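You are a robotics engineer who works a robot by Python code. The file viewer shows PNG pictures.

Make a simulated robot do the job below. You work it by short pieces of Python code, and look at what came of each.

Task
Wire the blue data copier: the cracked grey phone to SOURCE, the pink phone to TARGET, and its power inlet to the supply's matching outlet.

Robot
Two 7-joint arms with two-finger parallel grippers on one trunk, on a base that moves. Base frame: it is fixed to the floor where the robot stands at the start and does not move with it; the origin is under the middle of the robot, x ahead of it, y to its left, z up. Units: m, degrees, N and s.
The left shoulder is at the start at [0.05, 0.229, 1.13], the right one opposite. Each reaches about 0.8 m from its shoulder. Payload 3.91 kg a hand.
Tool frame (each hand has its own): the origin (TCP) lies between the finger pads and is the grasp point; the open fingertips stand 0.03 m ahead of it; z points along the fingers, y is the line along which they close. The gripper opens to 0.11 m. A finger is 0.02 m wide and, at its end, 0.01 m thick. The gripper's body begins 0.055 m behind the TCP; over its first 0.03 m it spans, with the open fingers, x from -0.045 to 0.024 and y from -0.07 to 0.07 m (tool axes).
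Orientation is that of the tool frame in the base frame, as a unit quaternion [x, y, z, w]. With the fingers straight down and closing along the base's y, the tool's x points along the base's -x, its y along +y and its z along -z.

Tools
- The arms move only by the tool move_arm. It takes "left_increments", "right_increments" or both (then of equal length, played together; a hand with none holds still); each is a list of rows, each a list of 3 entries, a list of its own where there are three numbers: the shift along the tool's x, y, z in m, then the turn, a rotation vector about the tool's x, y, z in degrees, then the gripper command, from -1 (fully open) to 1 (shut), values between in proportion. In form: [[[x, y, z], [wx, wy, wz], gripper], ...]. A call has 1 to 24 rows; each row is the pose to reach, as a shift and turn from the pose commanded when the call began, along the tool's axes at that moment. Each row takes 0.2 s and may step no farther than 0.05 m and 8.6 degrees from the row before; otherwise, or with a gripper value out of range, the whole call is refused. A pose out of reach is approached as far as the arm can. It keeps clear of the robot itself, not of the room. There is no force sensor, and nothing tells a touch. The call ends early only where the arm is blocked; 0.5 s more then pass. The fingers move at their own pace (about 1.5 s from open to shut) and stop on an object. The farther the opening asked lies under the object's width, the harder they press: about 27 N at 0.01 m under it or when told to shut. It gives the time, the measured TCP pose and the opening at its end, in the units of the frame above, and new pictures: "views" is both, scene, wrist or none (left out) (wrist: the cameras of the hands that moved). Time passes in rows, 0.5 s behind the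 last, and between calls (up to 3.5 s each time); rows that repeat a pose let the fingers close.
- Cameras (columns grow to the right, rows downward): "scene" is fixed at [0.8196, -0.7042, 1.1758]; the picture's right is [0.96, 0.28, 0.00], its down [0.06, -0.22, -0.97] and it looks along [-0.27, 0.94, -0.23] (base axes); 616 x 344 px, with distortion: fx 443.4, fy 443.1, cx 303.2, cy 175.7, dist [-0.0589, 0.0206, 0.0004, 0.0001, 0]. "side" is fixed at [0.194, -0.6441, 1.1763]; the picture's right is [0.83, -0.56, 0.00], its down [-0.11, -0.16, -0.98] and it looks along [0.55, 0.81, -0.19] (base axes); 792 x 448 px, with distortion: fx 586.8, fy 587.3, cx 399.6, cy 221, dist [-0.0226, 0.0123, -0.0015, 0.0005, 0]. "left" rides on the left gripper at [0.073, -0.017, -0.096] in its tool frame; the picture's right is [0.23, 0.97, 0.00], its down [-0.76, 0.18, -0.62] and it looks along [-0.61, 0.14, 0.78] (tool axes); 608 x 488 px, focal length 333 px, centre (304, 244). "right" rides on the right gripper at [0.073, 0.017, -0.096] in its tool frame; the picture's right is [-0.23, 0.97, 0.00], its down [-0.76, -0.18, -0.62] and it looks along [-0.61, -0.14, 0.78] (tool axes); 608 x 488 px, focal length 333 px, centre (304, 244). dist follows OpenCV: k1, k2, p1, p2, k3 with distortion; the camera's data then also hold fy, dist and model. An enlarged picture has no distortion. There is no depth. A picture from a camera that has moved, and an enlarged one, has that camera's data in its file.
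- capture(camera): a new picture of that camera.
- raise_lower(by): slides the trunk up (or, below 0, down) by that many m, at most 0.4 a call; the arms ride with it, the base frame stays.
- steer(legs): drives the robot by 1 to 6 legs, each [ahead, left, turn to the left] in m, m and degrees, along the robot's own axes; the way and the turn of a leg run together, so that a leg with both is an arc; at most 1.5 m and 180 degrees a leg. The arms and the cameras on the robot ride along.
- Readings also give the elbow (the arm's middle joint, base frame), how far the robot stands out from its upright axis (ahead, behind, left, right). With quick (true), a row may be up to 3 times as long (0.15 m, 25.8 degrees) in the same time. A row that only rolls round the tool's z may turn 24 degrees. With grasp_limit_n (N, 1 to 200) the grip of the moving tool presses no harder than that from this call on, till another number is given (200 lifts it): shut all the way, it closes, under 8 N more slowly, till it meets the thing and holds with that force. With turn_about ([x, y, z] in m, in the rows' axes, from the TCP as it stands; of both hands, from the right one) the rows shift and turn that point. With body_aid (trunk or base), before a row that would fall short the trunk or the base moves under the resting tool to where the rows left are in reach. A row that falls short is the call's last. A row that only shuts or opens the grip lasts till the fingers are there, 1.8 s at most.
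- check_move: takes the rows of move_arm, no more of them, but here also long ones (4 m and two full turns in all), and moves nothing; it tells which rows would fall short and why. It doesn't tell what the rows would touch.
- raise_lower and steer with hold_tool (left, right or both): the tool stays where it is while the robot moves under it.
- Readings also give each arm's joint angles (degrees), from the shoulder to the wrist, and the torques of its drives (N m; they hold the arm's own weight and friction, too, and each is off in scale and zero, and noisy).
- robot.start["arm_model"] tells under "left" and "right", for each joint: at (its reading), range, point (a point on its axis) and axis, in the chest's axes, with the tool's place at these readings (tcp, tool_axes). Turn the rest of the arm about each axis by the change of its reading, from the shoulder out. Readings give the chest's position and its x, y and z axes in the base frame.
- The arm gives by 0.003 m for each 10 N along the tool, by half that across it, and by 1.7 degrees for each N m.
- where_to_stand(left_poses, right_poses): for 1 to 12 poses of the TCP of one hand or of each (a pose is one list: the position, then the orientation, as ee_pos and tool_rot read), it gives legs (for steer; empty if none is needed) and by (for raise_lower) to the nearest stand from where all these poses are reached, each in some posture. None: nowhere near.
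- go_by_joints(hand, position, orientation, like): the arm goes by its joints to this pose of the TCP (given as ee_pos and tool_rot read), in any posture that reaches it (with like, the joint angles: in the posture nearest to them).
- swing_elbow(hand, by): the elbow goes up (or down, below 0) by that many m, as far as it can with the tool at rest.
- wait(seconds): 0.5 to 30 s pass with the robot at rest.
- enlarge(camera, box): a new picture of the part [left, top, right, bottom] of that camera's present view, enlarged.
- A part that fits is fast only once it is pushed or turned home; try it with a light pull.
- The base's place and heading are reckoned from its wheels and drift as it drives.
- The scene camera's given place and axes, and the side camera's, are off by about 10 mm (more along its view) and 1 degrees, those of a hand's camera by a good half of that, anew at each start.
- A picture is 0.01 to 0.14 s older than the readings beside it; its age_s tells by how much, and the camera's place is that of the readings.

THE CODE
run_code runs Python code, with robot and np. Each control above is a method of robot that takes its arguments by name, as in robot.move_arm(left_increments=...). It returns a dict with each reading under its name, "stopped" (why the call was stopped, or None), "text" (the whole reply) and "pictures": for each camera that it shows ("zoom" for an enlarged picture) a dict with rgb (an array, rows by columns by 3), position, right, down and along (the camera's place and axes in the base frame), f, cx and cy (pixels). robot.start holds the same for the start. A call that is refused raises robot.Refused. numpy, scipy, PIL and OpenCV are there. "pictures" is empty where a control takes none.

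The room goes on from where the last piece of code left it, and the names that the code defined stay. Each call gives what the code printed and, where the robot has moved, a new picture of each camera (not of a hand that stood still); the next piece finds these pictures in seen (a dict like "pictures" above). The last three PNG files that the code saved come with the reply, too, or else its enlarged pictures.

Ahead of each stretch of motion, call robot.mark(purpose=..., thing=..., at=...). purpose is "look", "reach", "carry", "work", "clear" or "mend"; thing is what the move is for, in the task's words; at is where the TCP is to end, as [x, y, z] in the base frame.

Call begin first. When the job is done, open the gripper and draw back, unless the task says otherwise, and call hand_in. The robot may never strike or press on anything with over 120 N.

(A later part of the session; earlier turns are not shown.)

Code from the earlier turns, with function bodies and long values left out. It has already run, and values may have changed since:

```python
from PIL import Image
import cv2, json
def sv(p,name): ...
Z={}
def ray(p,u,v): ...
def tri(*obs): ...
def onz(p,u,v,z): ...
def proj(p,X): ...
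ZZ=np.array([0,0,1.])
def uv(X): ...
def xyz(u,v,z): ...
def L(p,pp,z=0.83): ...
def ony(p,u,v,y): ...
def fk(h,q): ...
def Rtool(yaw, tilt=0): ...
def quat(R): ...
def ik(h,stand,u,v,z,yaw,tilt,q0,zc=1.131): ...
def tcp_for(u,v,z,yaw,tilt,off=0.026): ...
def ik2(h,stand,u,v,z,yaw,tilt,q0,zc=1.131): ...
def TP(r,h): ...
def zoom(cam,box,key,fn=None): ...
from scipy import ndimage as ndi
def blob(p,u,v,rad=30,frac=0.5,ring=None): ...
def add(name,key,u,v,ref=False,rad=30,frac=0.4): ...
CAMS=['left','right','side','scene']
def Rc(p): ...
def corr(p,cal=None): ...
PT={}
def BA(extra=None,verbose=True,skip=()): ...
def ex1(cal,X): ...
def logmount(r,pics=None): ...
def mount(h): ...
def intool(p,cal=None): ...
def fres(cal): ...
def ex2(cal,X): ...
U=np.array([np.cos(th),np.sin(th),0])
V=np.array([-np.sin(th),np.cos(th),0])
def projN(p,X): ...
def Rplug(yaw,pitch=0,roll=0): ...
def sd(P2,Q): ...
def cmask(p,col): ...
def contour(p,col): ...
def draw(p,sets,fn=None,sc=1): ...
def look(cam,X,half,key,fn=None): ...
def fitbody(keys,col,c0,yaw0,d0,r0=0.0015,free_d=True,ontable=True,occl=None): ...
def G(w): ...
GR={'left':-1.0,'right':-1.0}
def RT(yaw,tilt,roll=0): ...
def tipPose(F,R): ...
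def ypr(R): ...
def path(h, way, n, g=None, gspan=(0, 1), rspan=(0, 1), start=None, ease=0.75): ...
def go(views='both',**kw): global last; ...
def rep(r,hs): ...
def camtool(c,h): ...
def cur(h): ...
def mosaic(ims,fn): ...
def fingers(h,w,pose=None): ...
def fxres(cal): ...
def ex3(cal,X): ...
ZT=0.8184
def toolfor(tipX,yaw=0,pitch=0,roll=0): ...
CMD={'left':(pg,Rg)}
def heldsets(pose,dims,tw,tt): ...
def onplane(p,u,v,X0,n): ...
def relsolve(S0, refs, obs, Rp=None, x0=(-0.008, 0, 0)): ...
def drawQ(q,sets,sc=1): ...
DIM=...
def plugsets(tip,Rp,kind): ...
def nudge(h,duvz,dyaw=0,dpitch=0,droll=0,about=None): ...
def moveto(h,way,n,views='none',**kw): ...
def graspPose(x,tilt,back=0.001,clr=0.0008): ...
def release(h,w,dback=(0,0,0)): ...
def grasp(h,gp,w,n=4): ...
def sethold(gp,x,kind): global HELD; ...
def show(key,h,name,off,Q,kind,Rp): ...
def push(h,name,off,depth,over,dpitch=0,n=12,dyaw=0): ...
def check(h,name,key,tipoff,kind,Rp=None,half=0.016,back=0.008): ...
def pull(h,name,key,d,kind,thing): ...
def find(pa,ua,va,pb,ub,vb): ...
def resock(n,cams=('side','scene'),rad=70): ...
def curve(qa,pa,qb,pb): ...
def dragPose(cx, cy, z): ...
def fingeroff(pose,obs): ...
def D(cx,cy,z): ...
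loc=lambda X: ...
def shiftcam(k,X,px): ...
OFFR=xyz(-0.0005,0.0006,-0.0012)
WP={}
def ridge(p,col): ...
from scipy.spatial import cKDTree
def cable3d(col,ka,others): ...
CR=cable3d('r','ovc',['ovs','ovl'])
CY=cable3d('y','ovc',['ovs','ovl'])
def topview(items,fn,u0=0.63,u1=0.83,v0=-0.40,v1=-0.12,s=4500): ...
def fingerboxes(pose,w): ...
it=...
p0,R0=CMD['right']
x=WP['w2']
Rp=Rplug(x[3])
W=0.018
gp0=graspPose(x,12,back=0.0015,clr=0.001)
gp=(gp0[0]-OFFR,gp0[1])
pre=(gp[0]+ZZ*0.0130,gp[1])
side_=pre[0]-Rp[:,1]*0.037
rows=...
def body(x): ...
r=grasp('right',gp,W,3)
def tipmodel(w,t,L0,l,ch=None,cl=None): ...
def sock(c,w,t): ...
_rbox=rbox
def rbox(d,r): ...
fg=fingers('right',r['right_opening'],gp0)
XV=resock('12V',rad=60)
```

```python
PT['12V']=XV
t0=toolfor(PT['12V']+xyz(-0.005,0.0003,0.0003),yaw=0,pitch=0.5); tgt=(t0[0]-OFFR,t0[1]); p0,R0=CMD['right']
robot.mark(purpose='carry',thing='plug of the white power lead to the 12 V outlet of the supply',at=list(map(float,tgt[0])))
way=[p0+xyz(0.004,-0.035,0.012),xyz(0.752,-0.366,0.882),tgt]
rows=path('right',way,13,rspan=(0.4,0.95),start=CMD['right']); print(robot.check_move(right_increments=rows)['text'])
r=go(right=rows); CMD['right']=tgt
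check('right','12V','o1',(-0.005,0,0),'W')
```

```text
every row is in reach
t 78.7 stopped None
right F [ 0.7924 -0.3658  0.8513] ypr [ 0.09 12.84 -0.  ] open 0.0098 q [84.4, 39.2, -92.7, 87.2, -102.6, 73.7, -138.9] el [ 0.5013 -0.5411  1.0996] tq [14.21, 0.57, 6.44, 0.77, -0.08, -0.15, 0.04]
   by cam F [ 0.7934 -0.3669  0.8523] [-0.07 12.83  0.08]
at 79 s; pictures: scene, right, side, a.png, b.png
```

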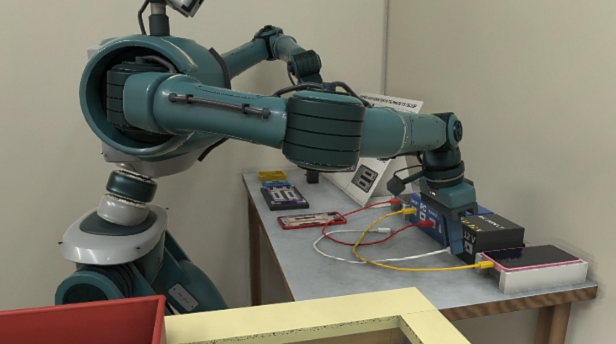

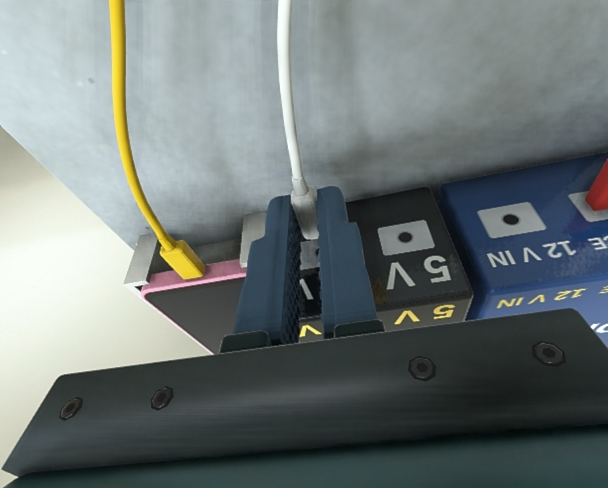

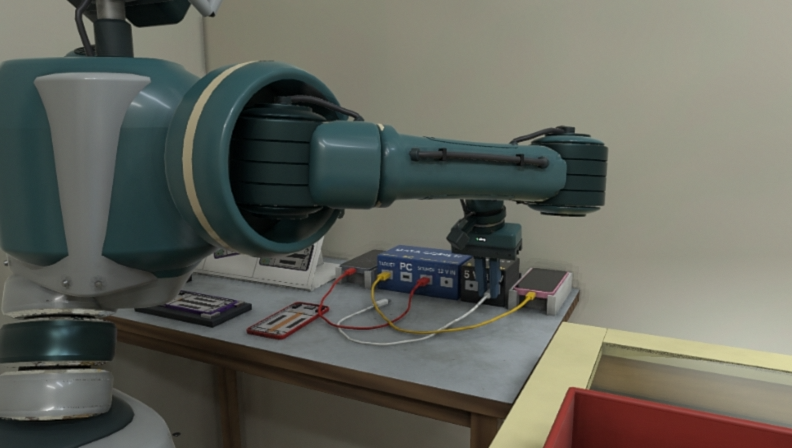

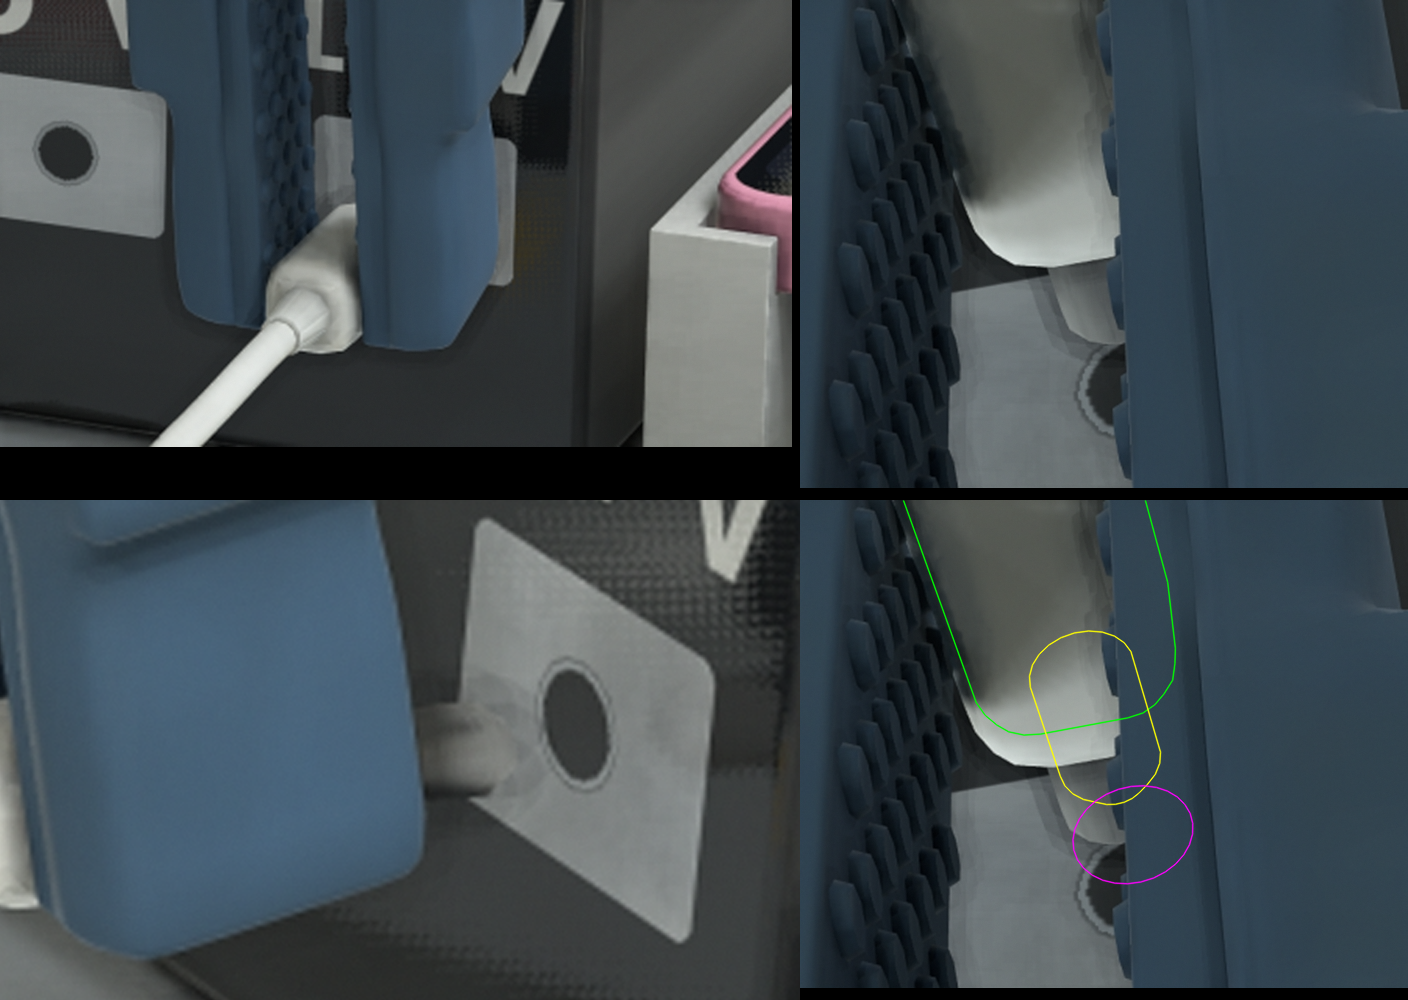

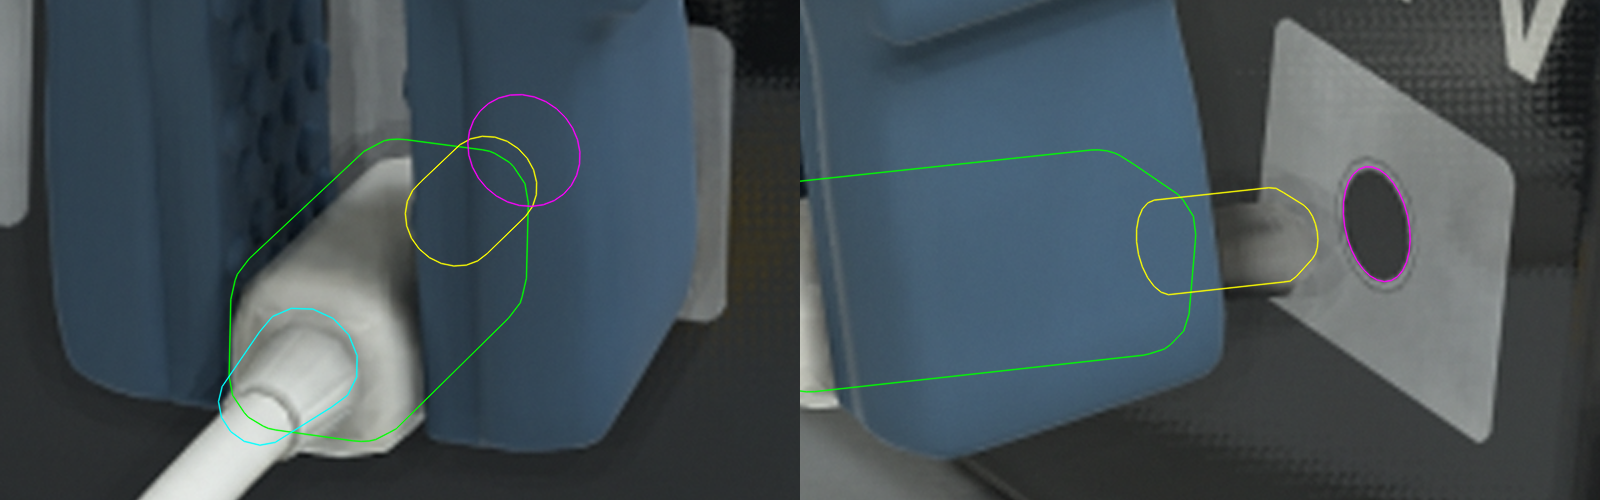

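```python
robot.mark(purpose='work',thing='push the white power lead into the 12 V outlet',at=list(map(float,CMD['right'][0]+U*0.014)))
r=push('right','12V',(-0.0051,-0.00035,-0.0007),0.009,0.0078,n=11)
check('right','12V','o2',(0.009,0,0),'W')
X5=resock('5V',('side','left'),rad=60)
```

```text
t 81.1 stopped None
right F [ 0.8088 -0.3659  0.8525] ypr [ 0.07 11.86 -0.1 ] open 0.0098 q [84.4, 35.9, -92.3, 81.2, -101.0, 74.6, -141.9] el [ 0.5161 -0.5282  1.1011] tq [18.15, -2.07, 8.27, -1.5, -1.55, -3.26, -0.03]
cmd [ 0.8153 -0.3668  0.8512] [-0.     12.9031  0.    ]
5V [ 0.8219 -0.325   0.8515] moved [ 0.1709 -0.2196 -0.0747] [0.0538 0.0538]
at 81 s; pictures: scene, right, side, a.png, b.png
```

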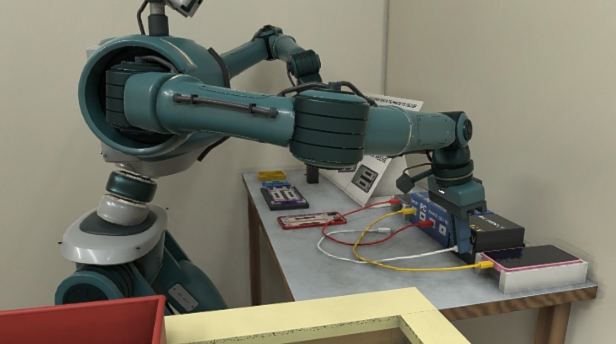

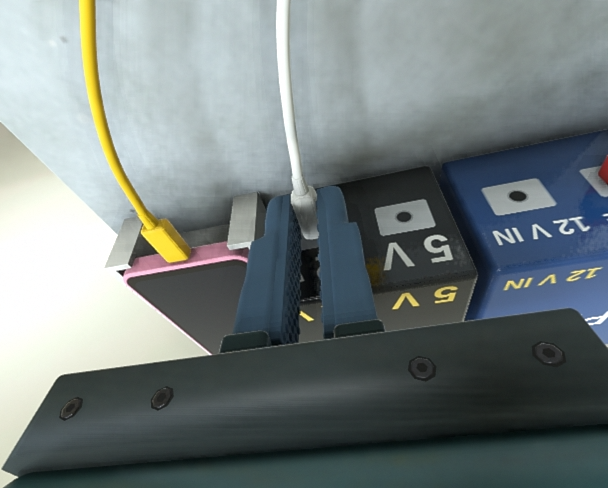

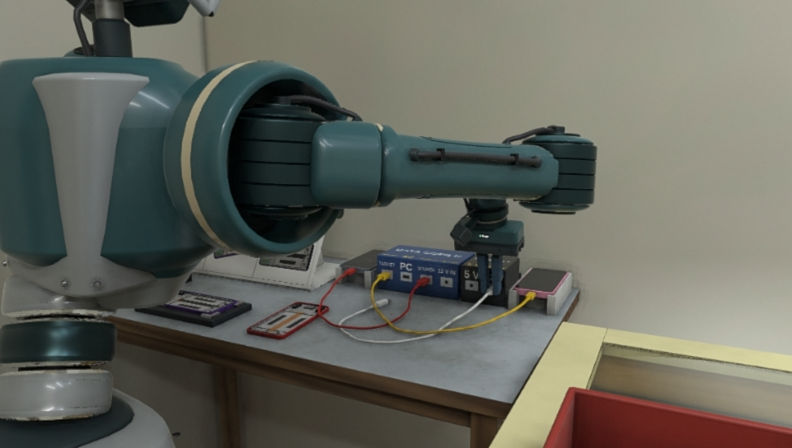

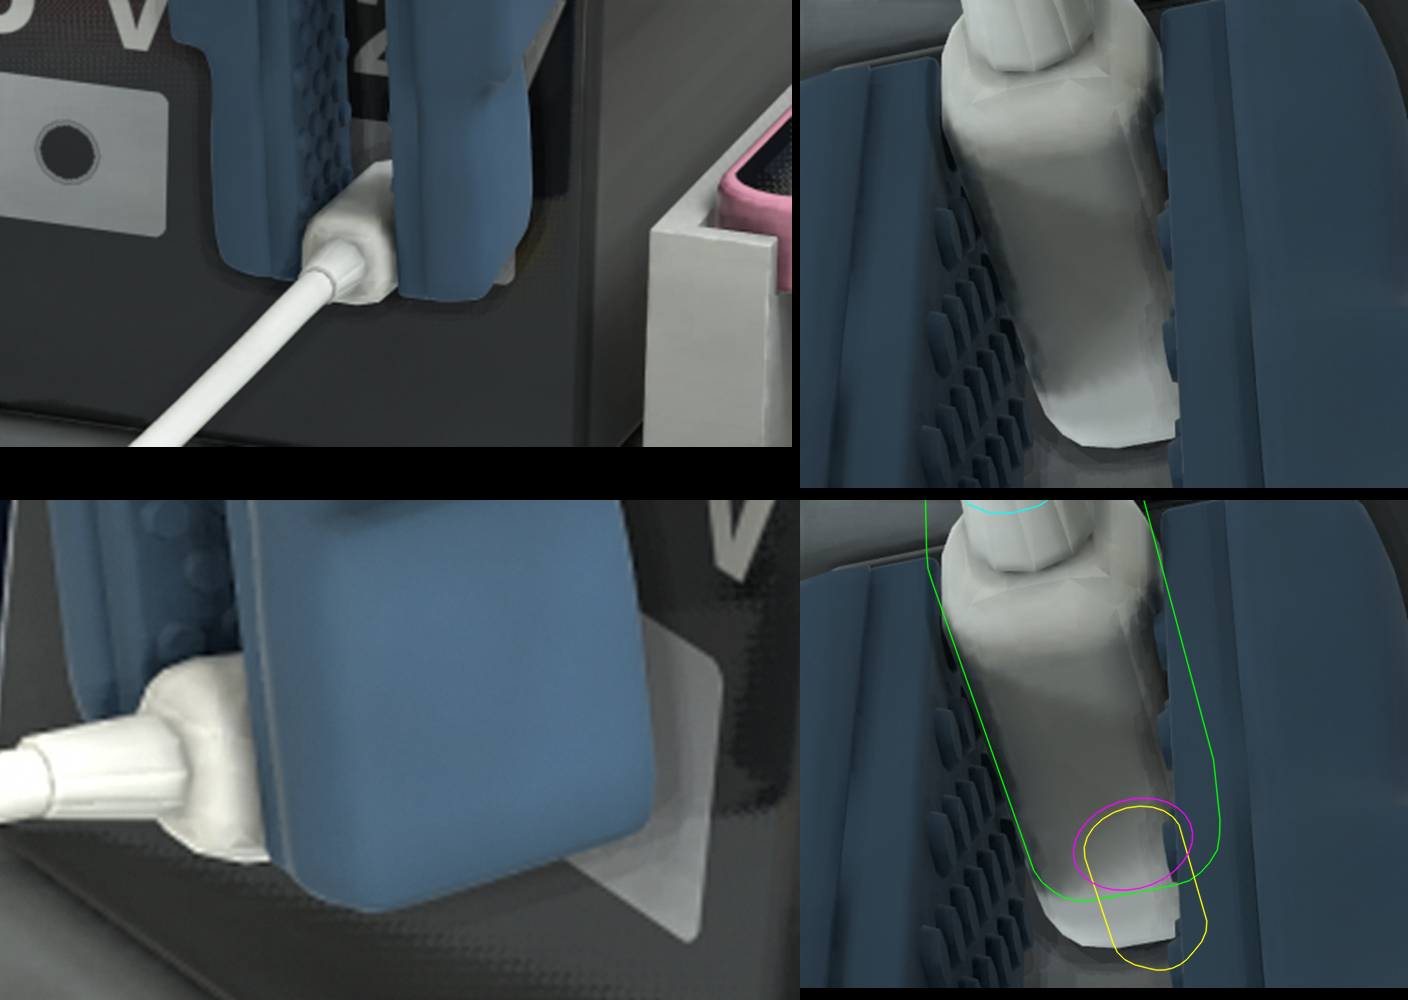

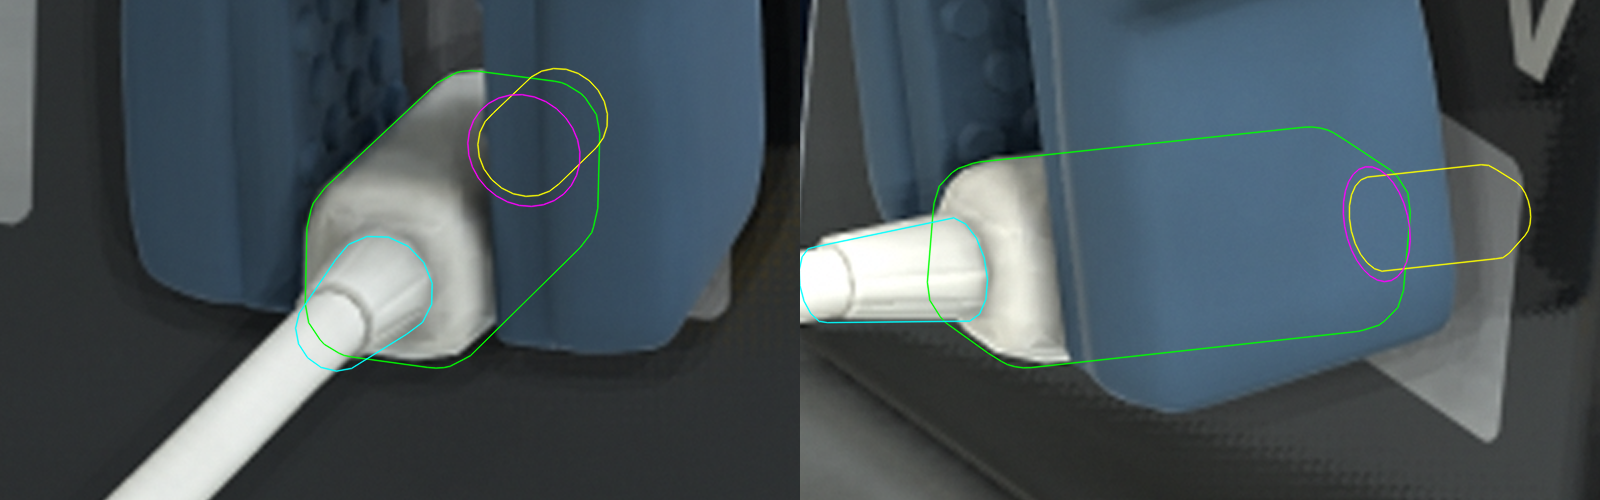

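```python
r=pull('right','12V','o3',0.010,'W','the white power lead at the 12 V outlet')
look('side',xyz(0.72,-0.24,0.83),0.13,'ovs'); look('scene',xyz(0.72,-0.24,0.83),0.12,'ovc'); look('left',xyz(0.72,-0.22,0.83),0.13,'ovl')
mosaic([Z[k]['rgb'] for k in('ovs','ovl','ovc')],'b.png')
for cam in ('side','left','scene'): look(cam,WP['w1'][:3],0.035,'w1'+cam)
mosaic([draw(Z['w1'+c],[(body(WP['w1']),(0,255,0),'hull')]) for c in('side','left','scene')],'c.png')
```

```text
t 82.3 stopped None
right F [ 0.8082 -0.3659  0.8513] ypr [-0.02 13.17 -0.08] open 0.0098 q [84.3, 37.1, -92.3, 83.6, -102.3, 73.5, -140.3] el [ 0.5121 -0.5358  1.1001] tq [14.92, 0.27, 6.39, 1.23, 0.32, 0.29, 0.03]
cmd [ 0.8053 -0.3668  0.8512]
at 82 s; pictures: scene, side, a.png, b.png, c.png
```

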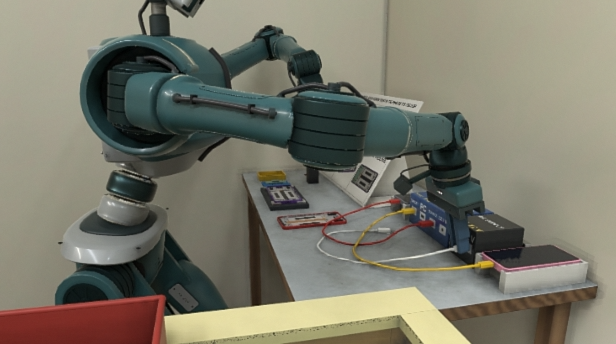

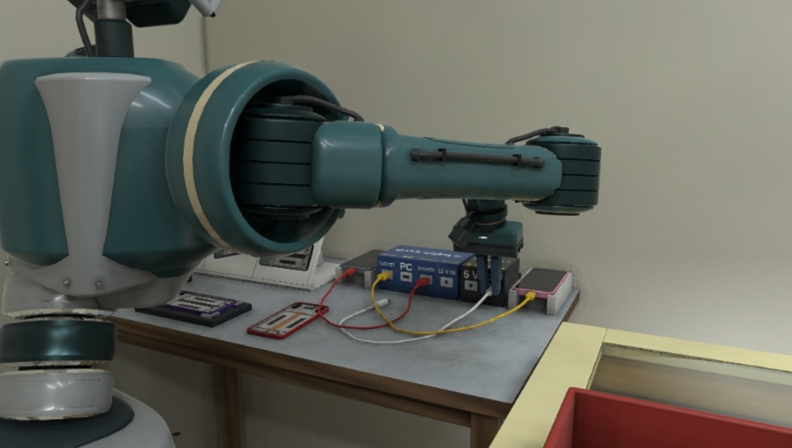

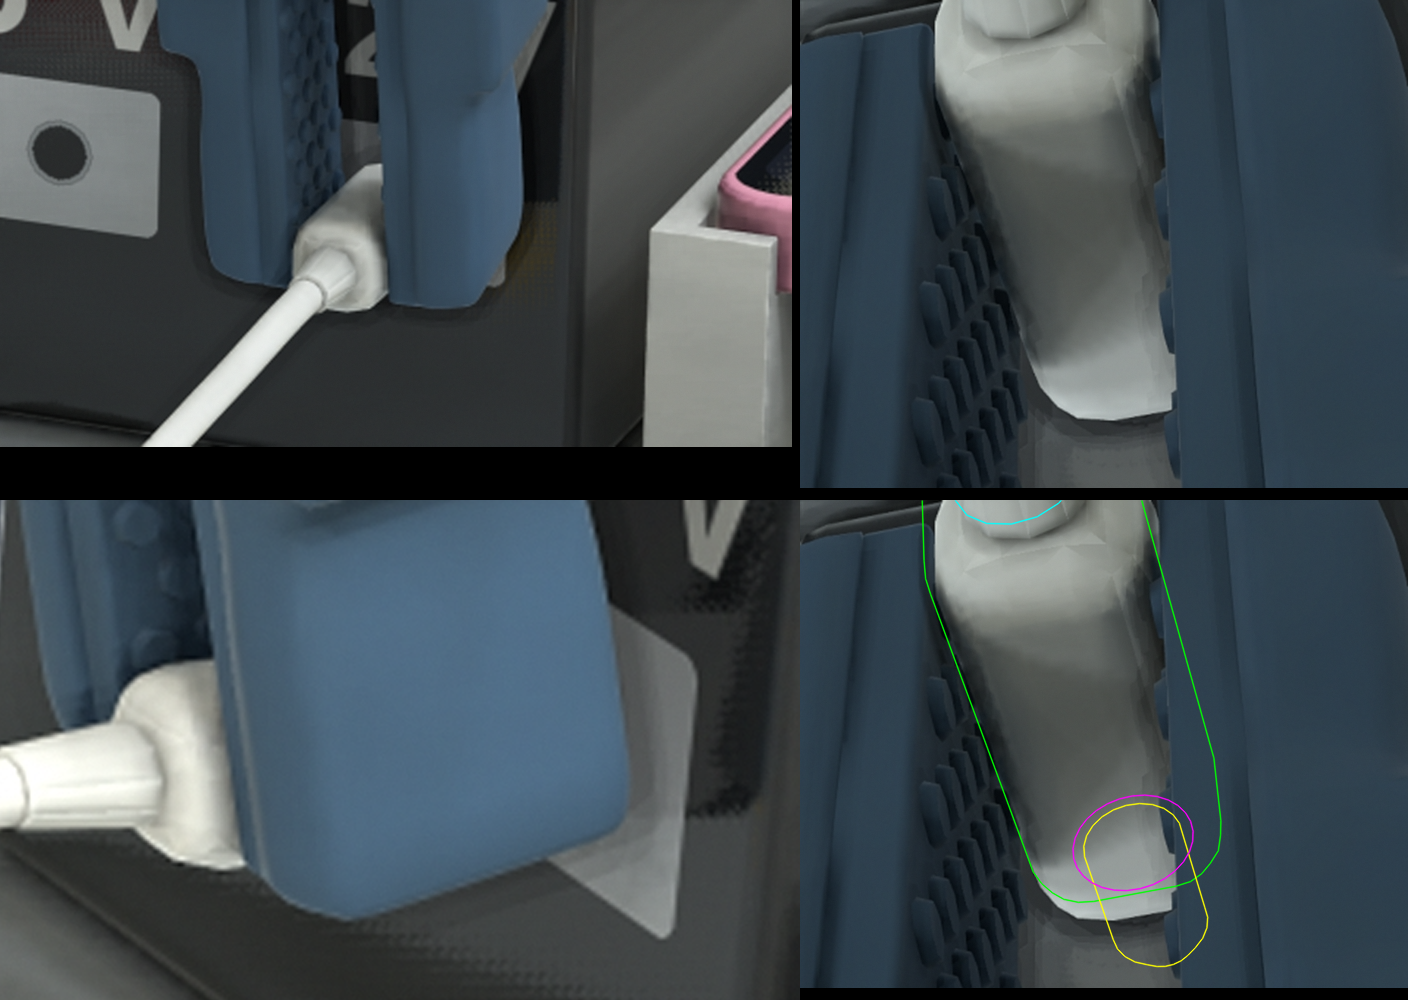

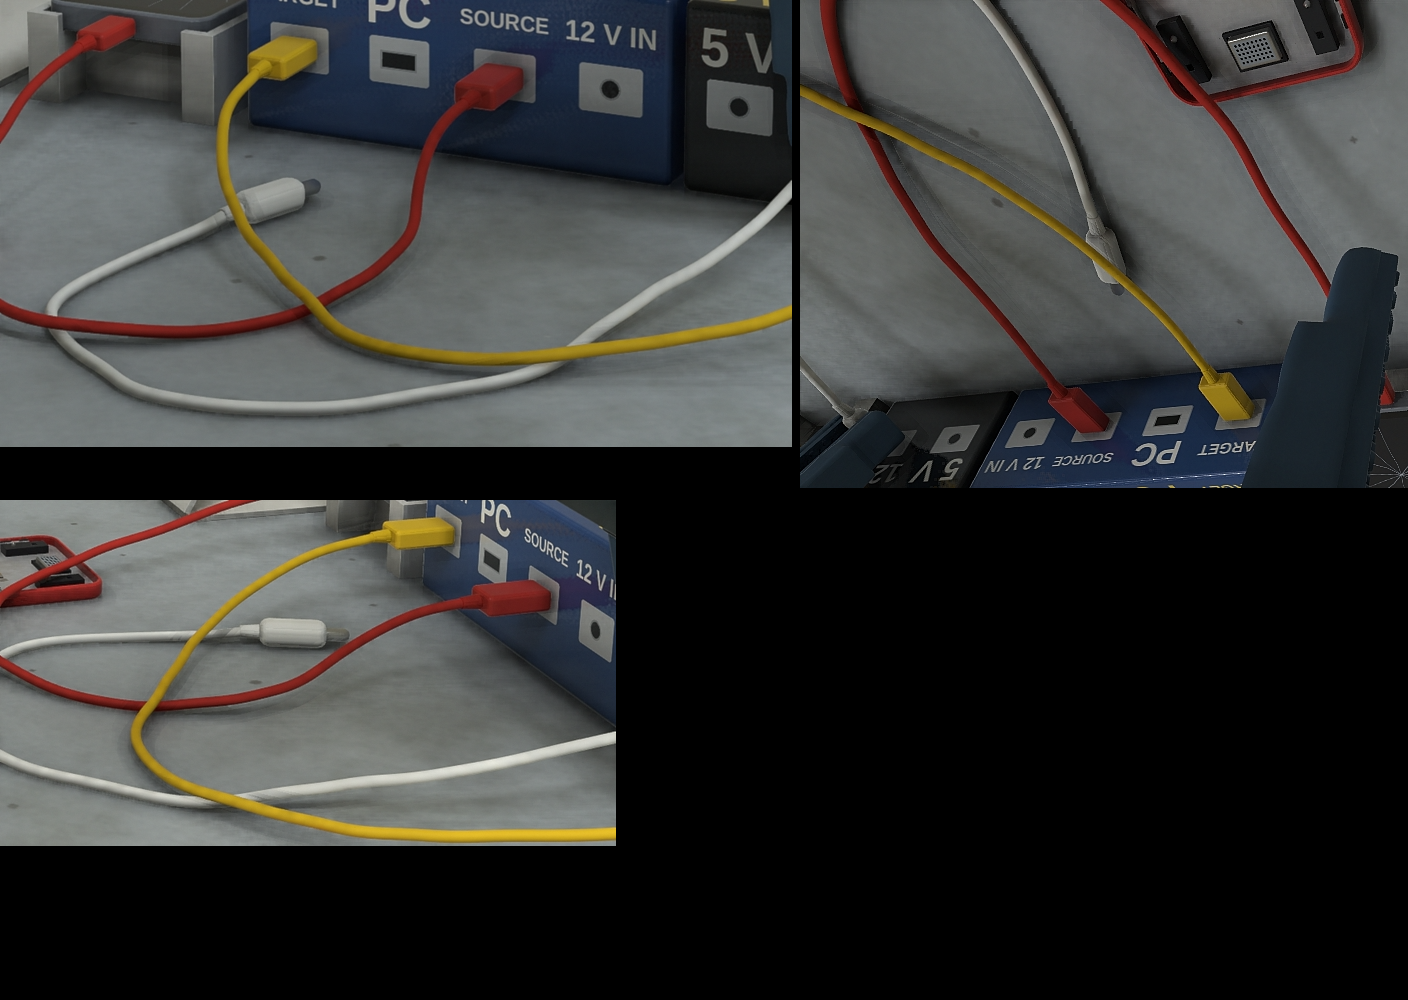

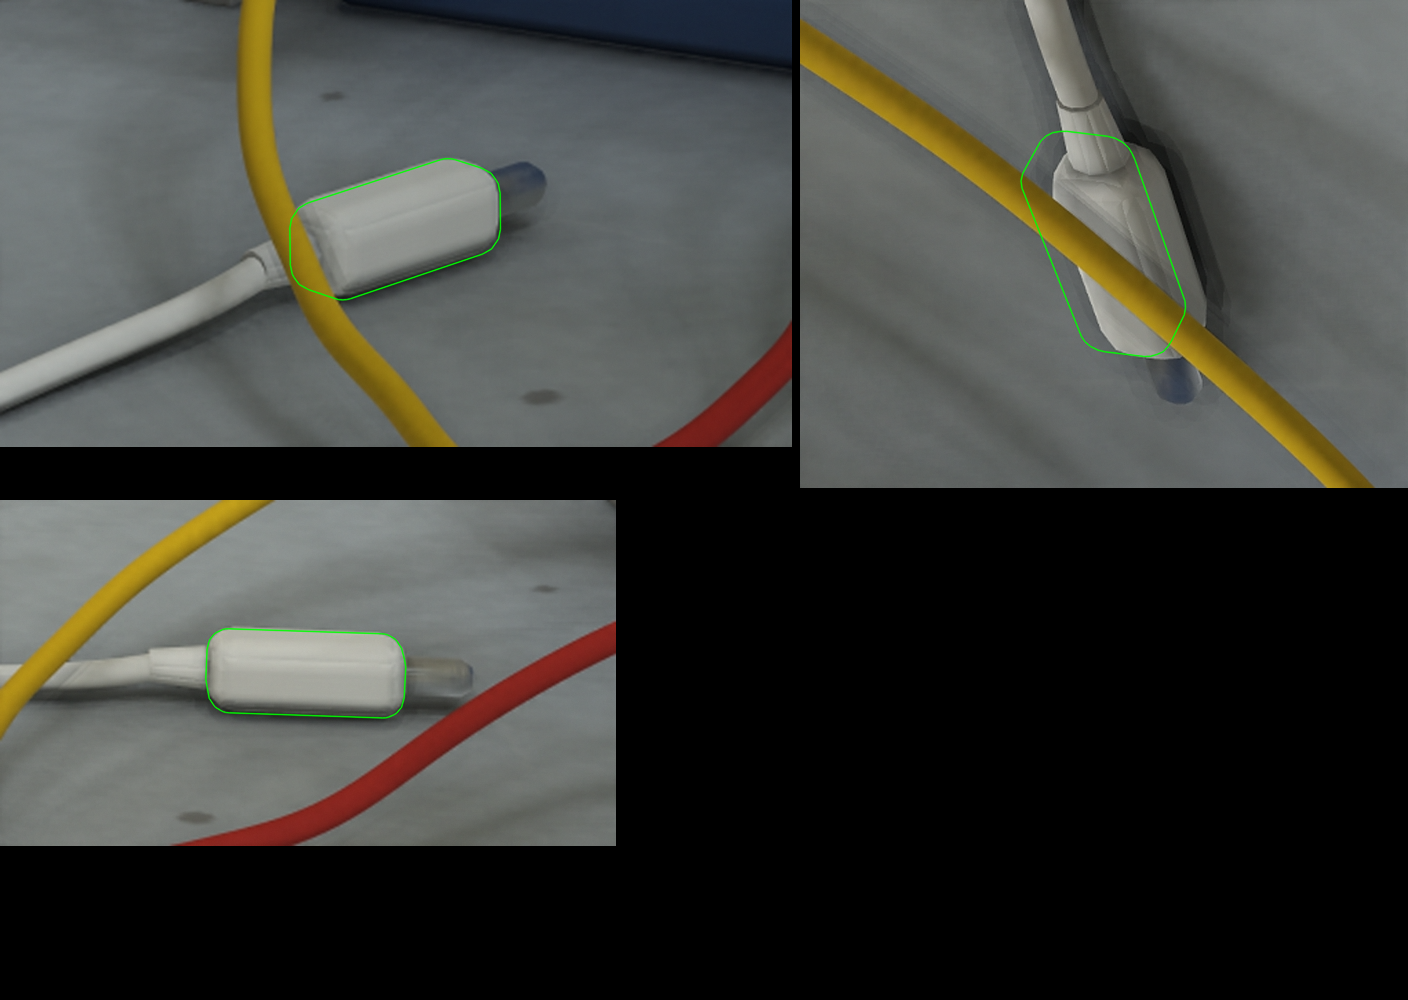

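```python
CR=cable3d('r','ovc',['ovs','ovl']); CY=cable3d('y','ovc',['ovs','ovl'])
x=WP['w1']; Rp=Rplug(x[3]); W=0.018
gp0=graspPose(x,10,back=0.0015,clr=0.001)
sd0=(gp0[0]-Rp[:,1]*0.022+Rp[:,0]*0.003,gp0[1])
topview([(CR,(220,60,60),'pts'),(CY,(220,190,0),'pts'),(body(x),(0,0,0),'hull')]+fingerboxes(gp0,W)+[(a,(0,160,0),c) for a,b,c in fingerboxes(sd0,W)],'a.png')
X12=resock('12IN',rad=60)
```

```text
12IN [ 0.8225 -0.2759  0.8514] moved [-0.003  -0.0075  0.004 ] [0.0693 0.0693]
at 82 s; pictures: a.png
```

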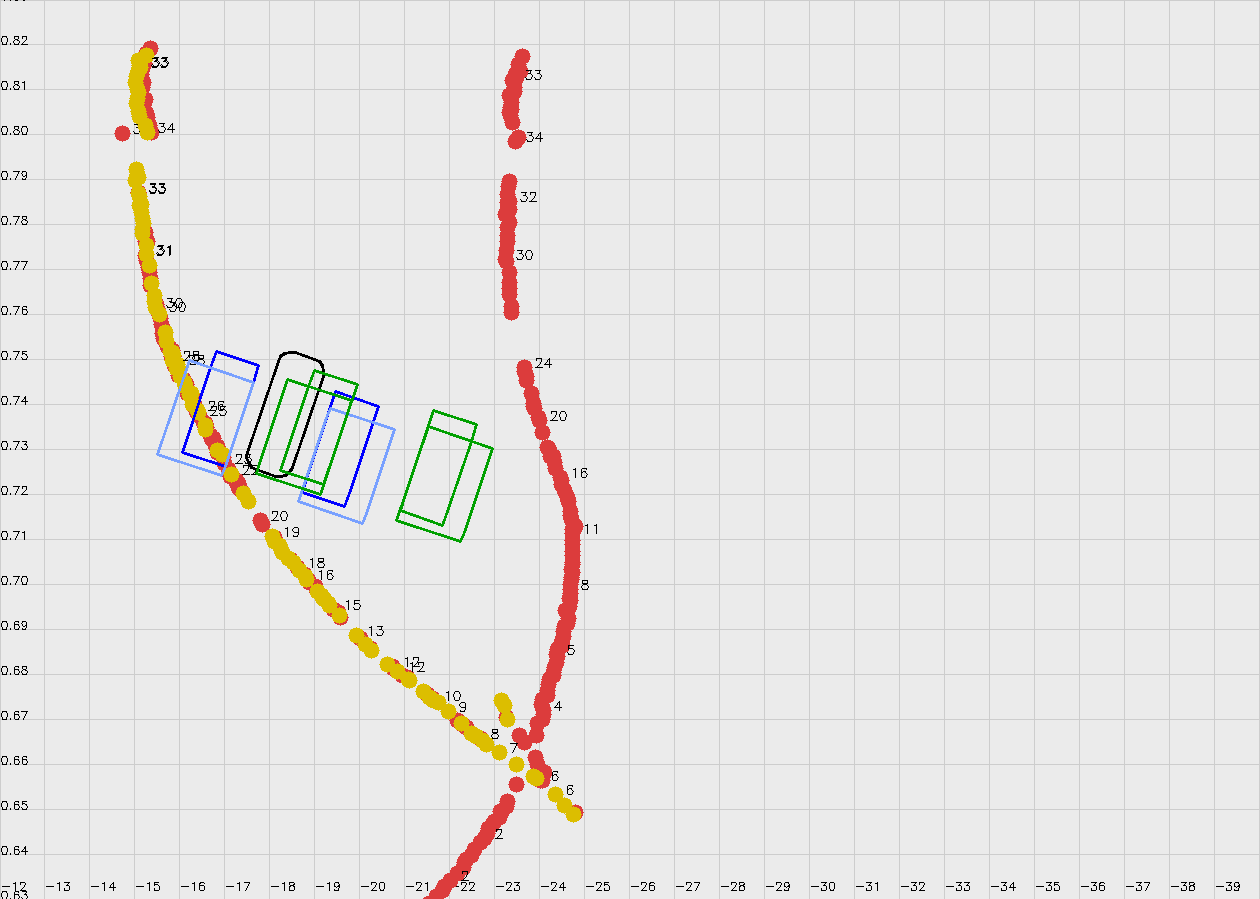

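```python
p0,R0=CMD['right']
robot.mark(purpose='clear',thing='plug of the white power lead in the 12 V outlet',at=list(map(float,p0)))
release('right',0.020)
gp=(gp0[0]-OFFR,gp0[1]); pre=(gp[0]+ZZ*0.0130,gp[1]); side_=pre[0]-Rp[:,1]*0.022+Rp[:,0]*0.003
rows=path('right',[p0+ZZ*0.04-U*0.015,xyz(0.755,-0.28,0.925),side_+ZZ*0.055,(side_+ZZ*0.001,gp[1])],14,rspan=(0.15,0.85),start=CMD['right'],ease=0.6)
for s in (0.15,0.42,0.7,0.9,1.0): rows.append([list(map(float,R0.T@(side_+(pre[0]-side_)*s-p0))),rows[-1][1],GR['right']])
print(np.array([uv(p0+R0@np.array(q[0])) for q in rows])); print(robot.check_move(right_increments=rows)['text'])
robot.mark(purpose='reach',thing='other plug of the white power lead, for the power inlet',at=list(map(float,gp[0])))
r=go(right=rows); CMD['right']=pre
for cam in CAMS: look(cam,x[:3]+ZZ*0.008,0.04,'n2'+cam)
fg=fingers('right',0.020,(pre[0]+OFFR,pre[1]))
mosaic([draw(Z['n2'+c],[(body(x),(0,255,0),'hull')]+fg) for c in('side','right','scene','left')],'a.png')
```

```text
t 82.9 stopped None
right F [ 0.8059 -0.3657  0.8508] ypr [-0.03 12.62  0.07] open 0.0199 q [84.3, 37.1, -92.3, 83.5, -101.8, 73.8, -140.6] el [ 0.5121 -0.5358  1.1001] tq [15.2, 0.35, 6.58, 0.29, 0.03, -0.09, -0.08]
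[[ 0.7953 -0.3663  0.8887]
 [ 0.7902 -0.3634  0.8999]
 [ 0.7833 -0.3553  0.9116]
 [ 0.7758 -0.3409  0.9197]
 [ 0.7689 -0.3222  0.9228]
 [ 0.7621 -0.3018  0.9236]
 [ 0.755  -0.2808  0.9238]
 [ 0.7478 -0.2599  0.9233]
 [ 0.7407 -0.2397  0.9222]
 [ 0.7343 -0.2218  0.9158]
 [ 0.7303 -0.2105  0.9022]
 [ 0.7286 -0.2056  0.8873]
 [ 0.728  -0.204   0.8747]
 [ 0.7279 -0.2037  0.8658]
 [ 0.7285 -0.2004  0.8648]
 [ 0.7296 -0.1945  0.8648]
 [ 0.7308 -0.1884  0.8648]
 [ 0.7316 -0.1841  0.8648]
 [ 0.732  -0.1819  0.8648]]
every row is in reach
t 87.0 stopped None
right F [ 0.7364 -0.1836  0.8361] ypr [-18.47  10.14  -0.1 ] open 0.0199 q [82.9, 16.4, -94.5, 92.2, -107.3, 83.3, -92.7] el [ 0.5697 -0.4399  1.0848] tq [13.78, -1.23, 6.58, 0.62, -0.09, -0.04, 0.03]
   by cam F [ 0.737  -0.184   0.8374] [-18.59  10.22  -0.07]
at 87 s; pictures: scene, right, side, a.png
```

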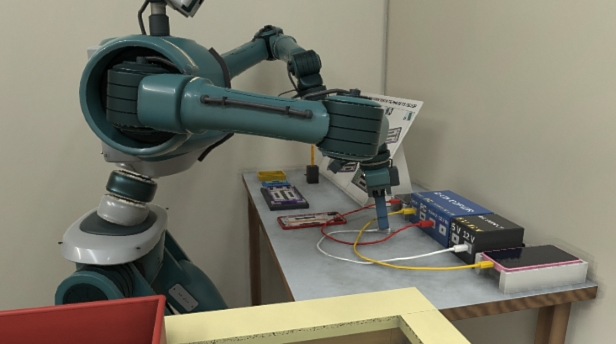

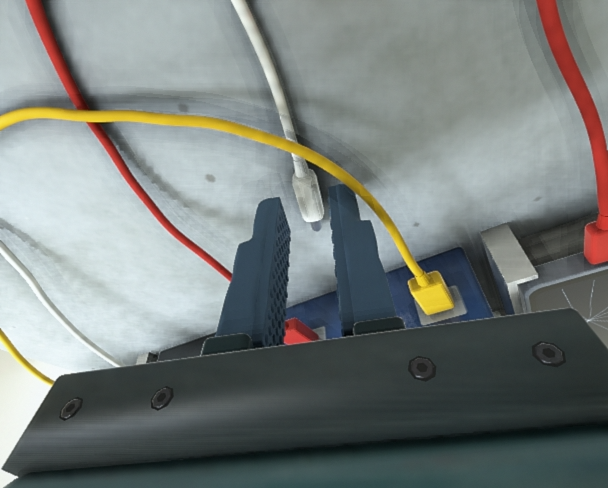

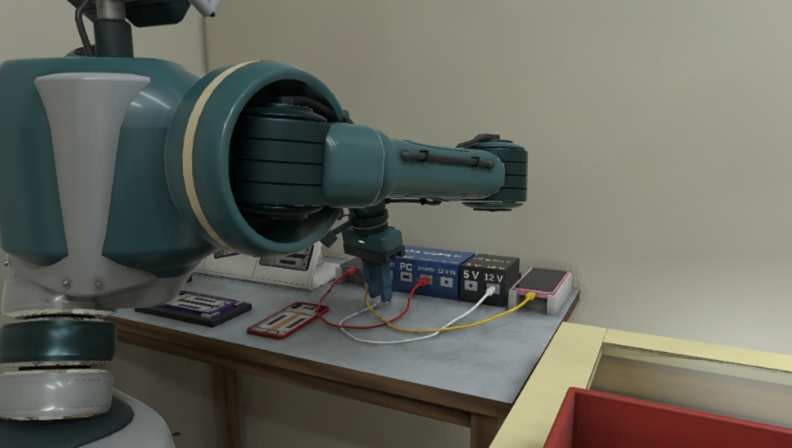

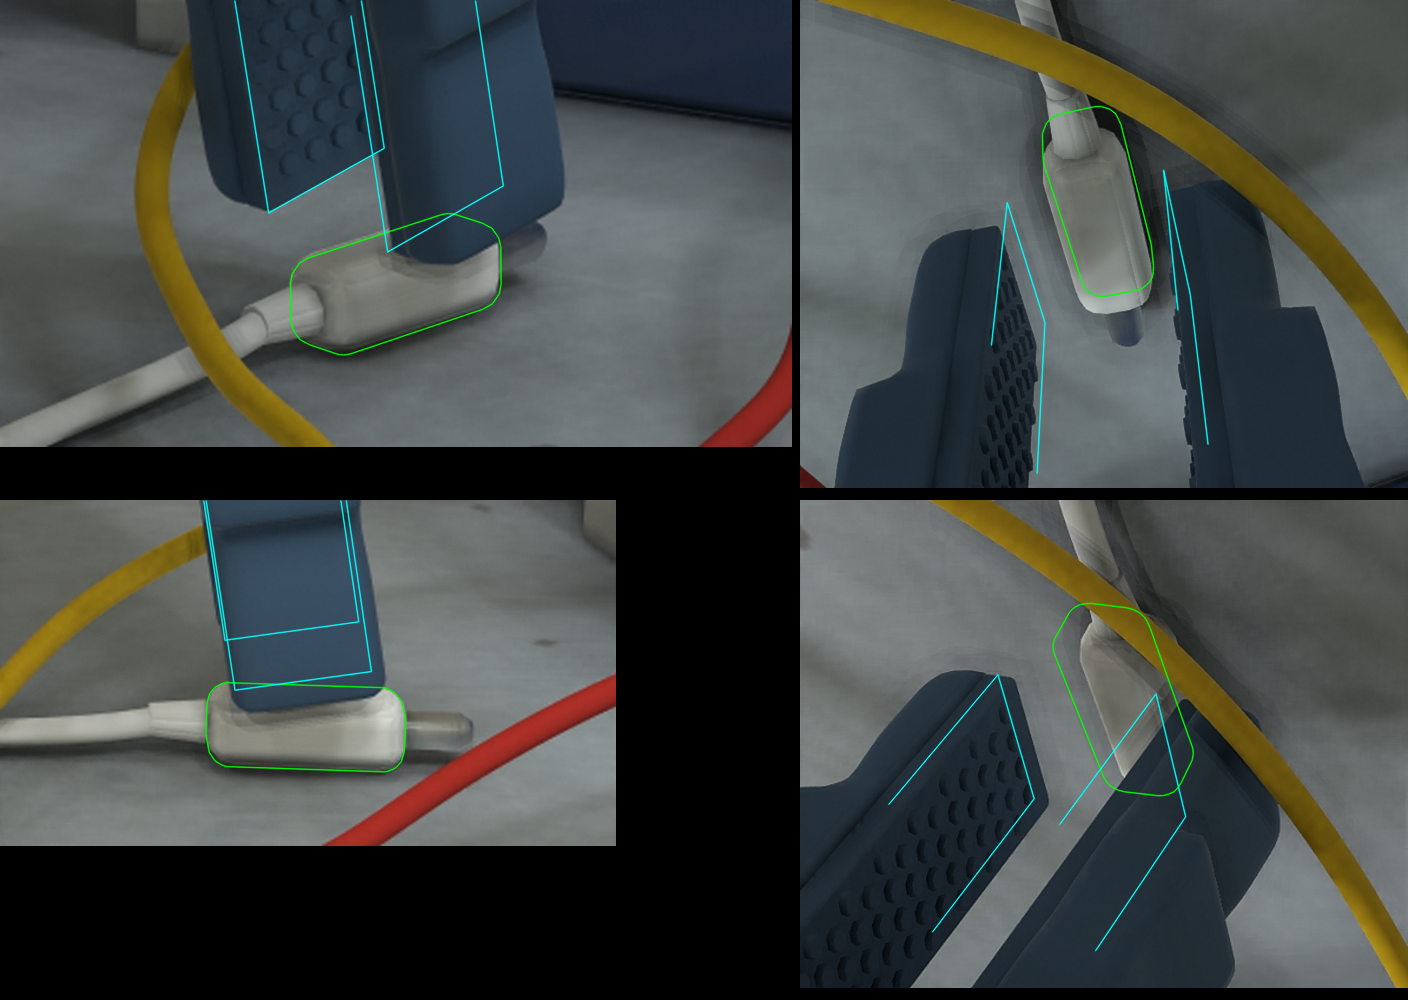

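```python
r=grasp('right',gp,0.020,3); sethold(gp0,x,'W')
for cam in ('right','side','scene'): look(cam,x[:3]+ZZ*0.003,0.03,'h6'+cam)
fg=fingers('right',r['right_opening'],gp0)
mosaic([draw(Z['h6'+c],heldsets(gp0,DIM['W']['d'],.0055,.0055)+fg) for c in('side','right','scene')],'a.png')
```

```text
t 88.4 stopped None
right F [ 0.7367 -0.183   0.8222] ypr [-18.48  10.15   0.01] open 0.0099 q [81.7, 16.2, -95.4, 91.5, -108.5, 82.0, -92.8] el [ 0.5679 -0.4372  1.0794] tq [14.3, -0.72, 6.32, 0.82, -0.04, 0.02, -0.05]
at 88 s; pictures: scene, right, side, a.png
```

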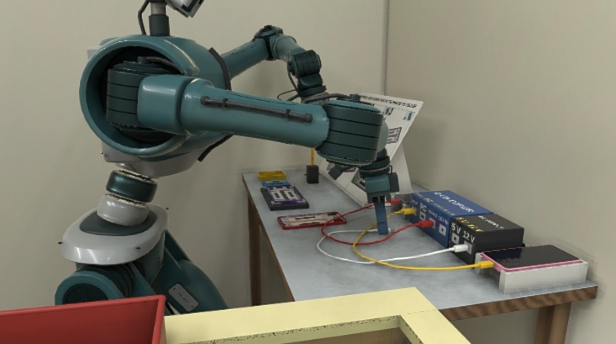

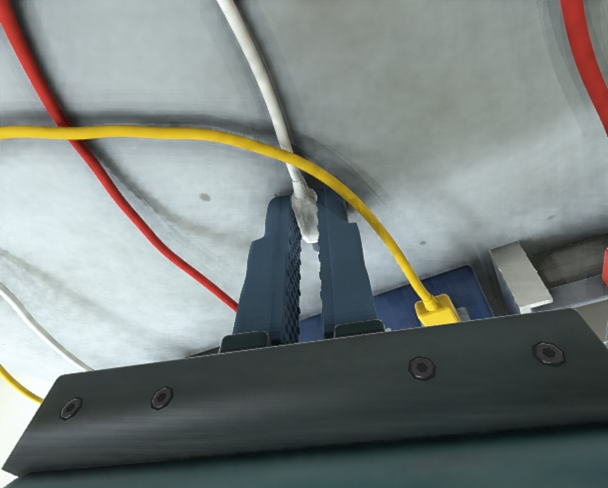

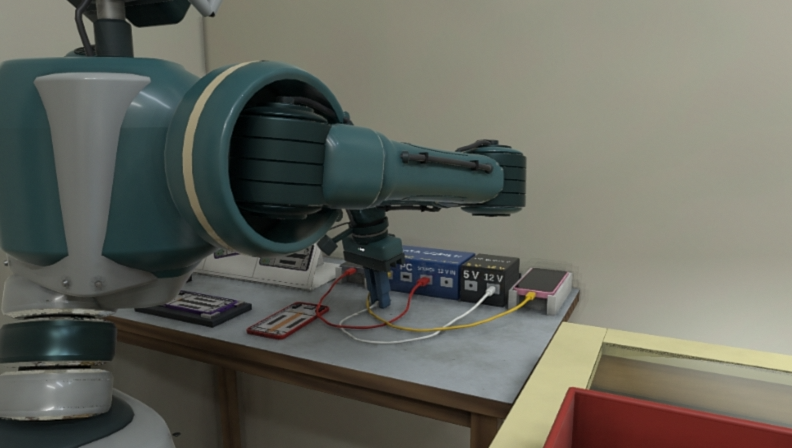

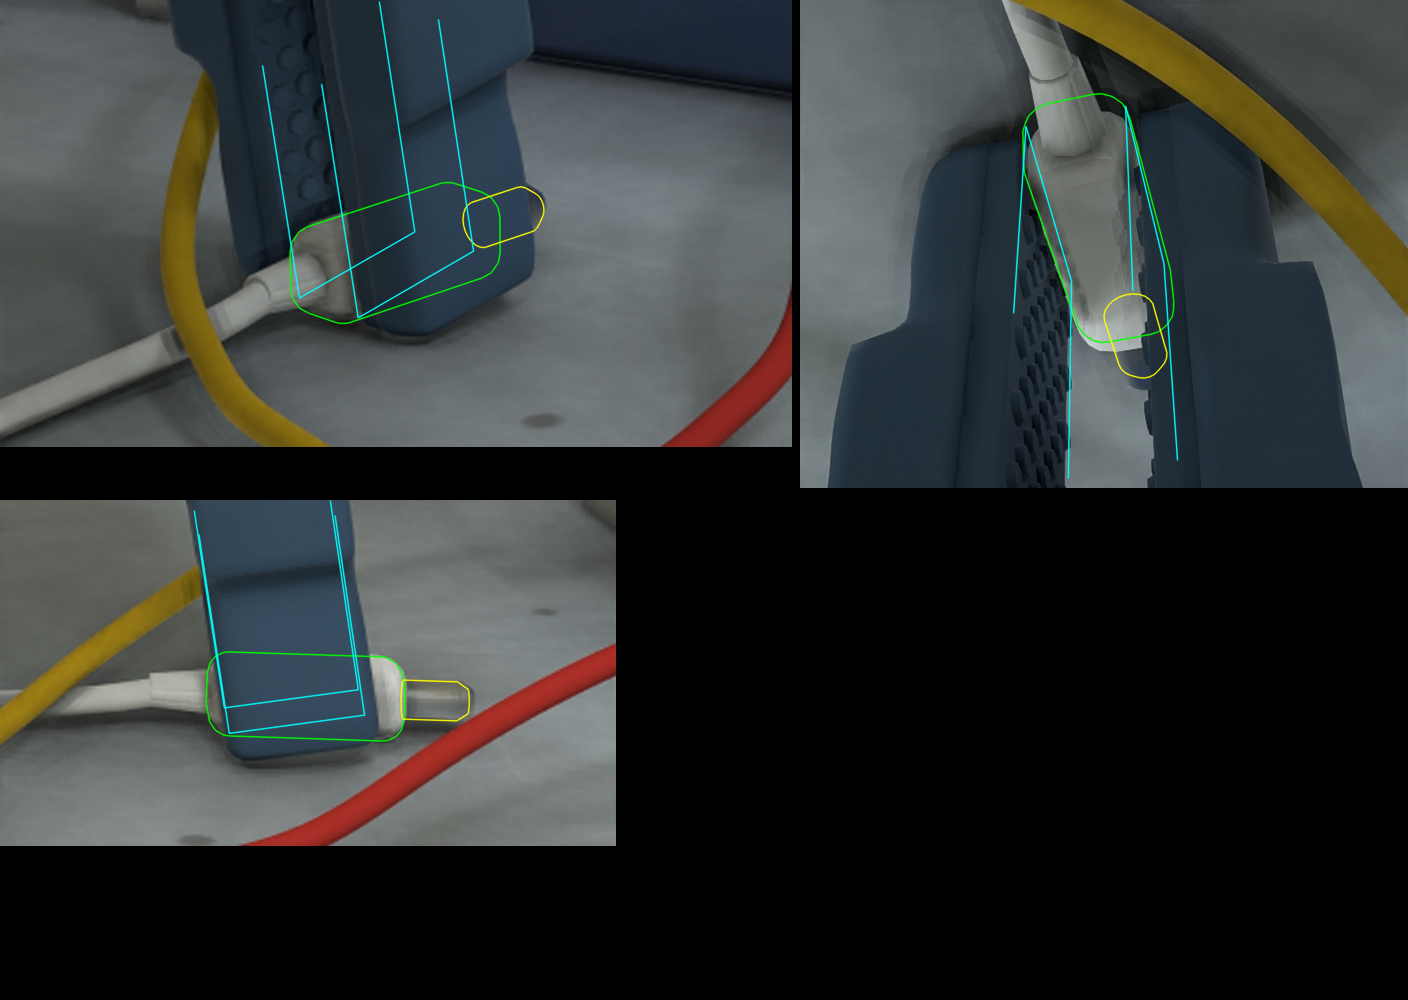

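```python
PT['12IN']=X12
t0=toolfor(PT['12IN']+xyz(-0.005,0.0005,0.0008),yaw=0,pitch=0.5); tgt=(t0[0]-OFFR,t0[1]); p0,R0=CMD['right']
robot.mark(purpose='carry',thing='plug of the white power lead to the power inlet of the copier',at=list(map(float,tgt[0])))
way=[xyz(0.746,-0.192,0.862),xyz(0.750,-0.197,0.902),xyz(0.753,-0.245,0.904),xyz(0.758,-0.280,0.897),tgt[0]-U*0.016+ZZ*0.001,tgt]
rows=path('right',way,15,rspan=(0.45,0.92),start=CMD['right']); print(np.array([uv(p0+R0@np.array(q[0])) for q in rows])); print(robot.check_move(right_increments=rows)['text'])
r=go(right=rows); CMD['right']=tgt
check('right','12IN','q1',(-0.005,0,0),'W')
```

```text
[[ 0.735  -0.184   0.8542]
 [ 0.7394 -0.1873  0.8589]
 [ 0.7441 -0.1909  0.8666]
 [ 0.7474 -0.1938  0.8774]
 [ 0.7489 -0.1968  0.8902]
 [ 0.7504 -0.2068  0.9   ]
 [ 0.7515 -0.2214  0.903 ]
 [ 0.7526 -0.2366  0.9032]
 [ 0.7541 -0.2515  0.9022]
 [ 0.756  -0.2656  0.8998]
 [ 0.7603 -0.2767  0.8945]
 [ 0.7682 -0.2773  0.8864]
 [ 0.7768 -0.2763  0.8822]
 [ 0.7839 -0.276   0.8807]
 [ 0.7883 -0.276   0.8803]]
every row is in reach
t 91.9 stopped None
right F [ 0.7945 -0.2736  0.8503] ypr [ 0.17 10.8  -0.06] open 0.0098 q [84.5, 26.7, -92.7, 84.8, -102.9, 77.6, -129.2] el [ 0.5424 -0.4892  1.0995] tq [15.27, 0.06, 6.43, 0.41, -0.13, -0.2, -0.05]
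   by cam F [ 0.7933 -0.2744  0.8524] [ 0.01 10.75 -0.05]
at 92 s; pictures: scene, right, side, a.png, b.png
```

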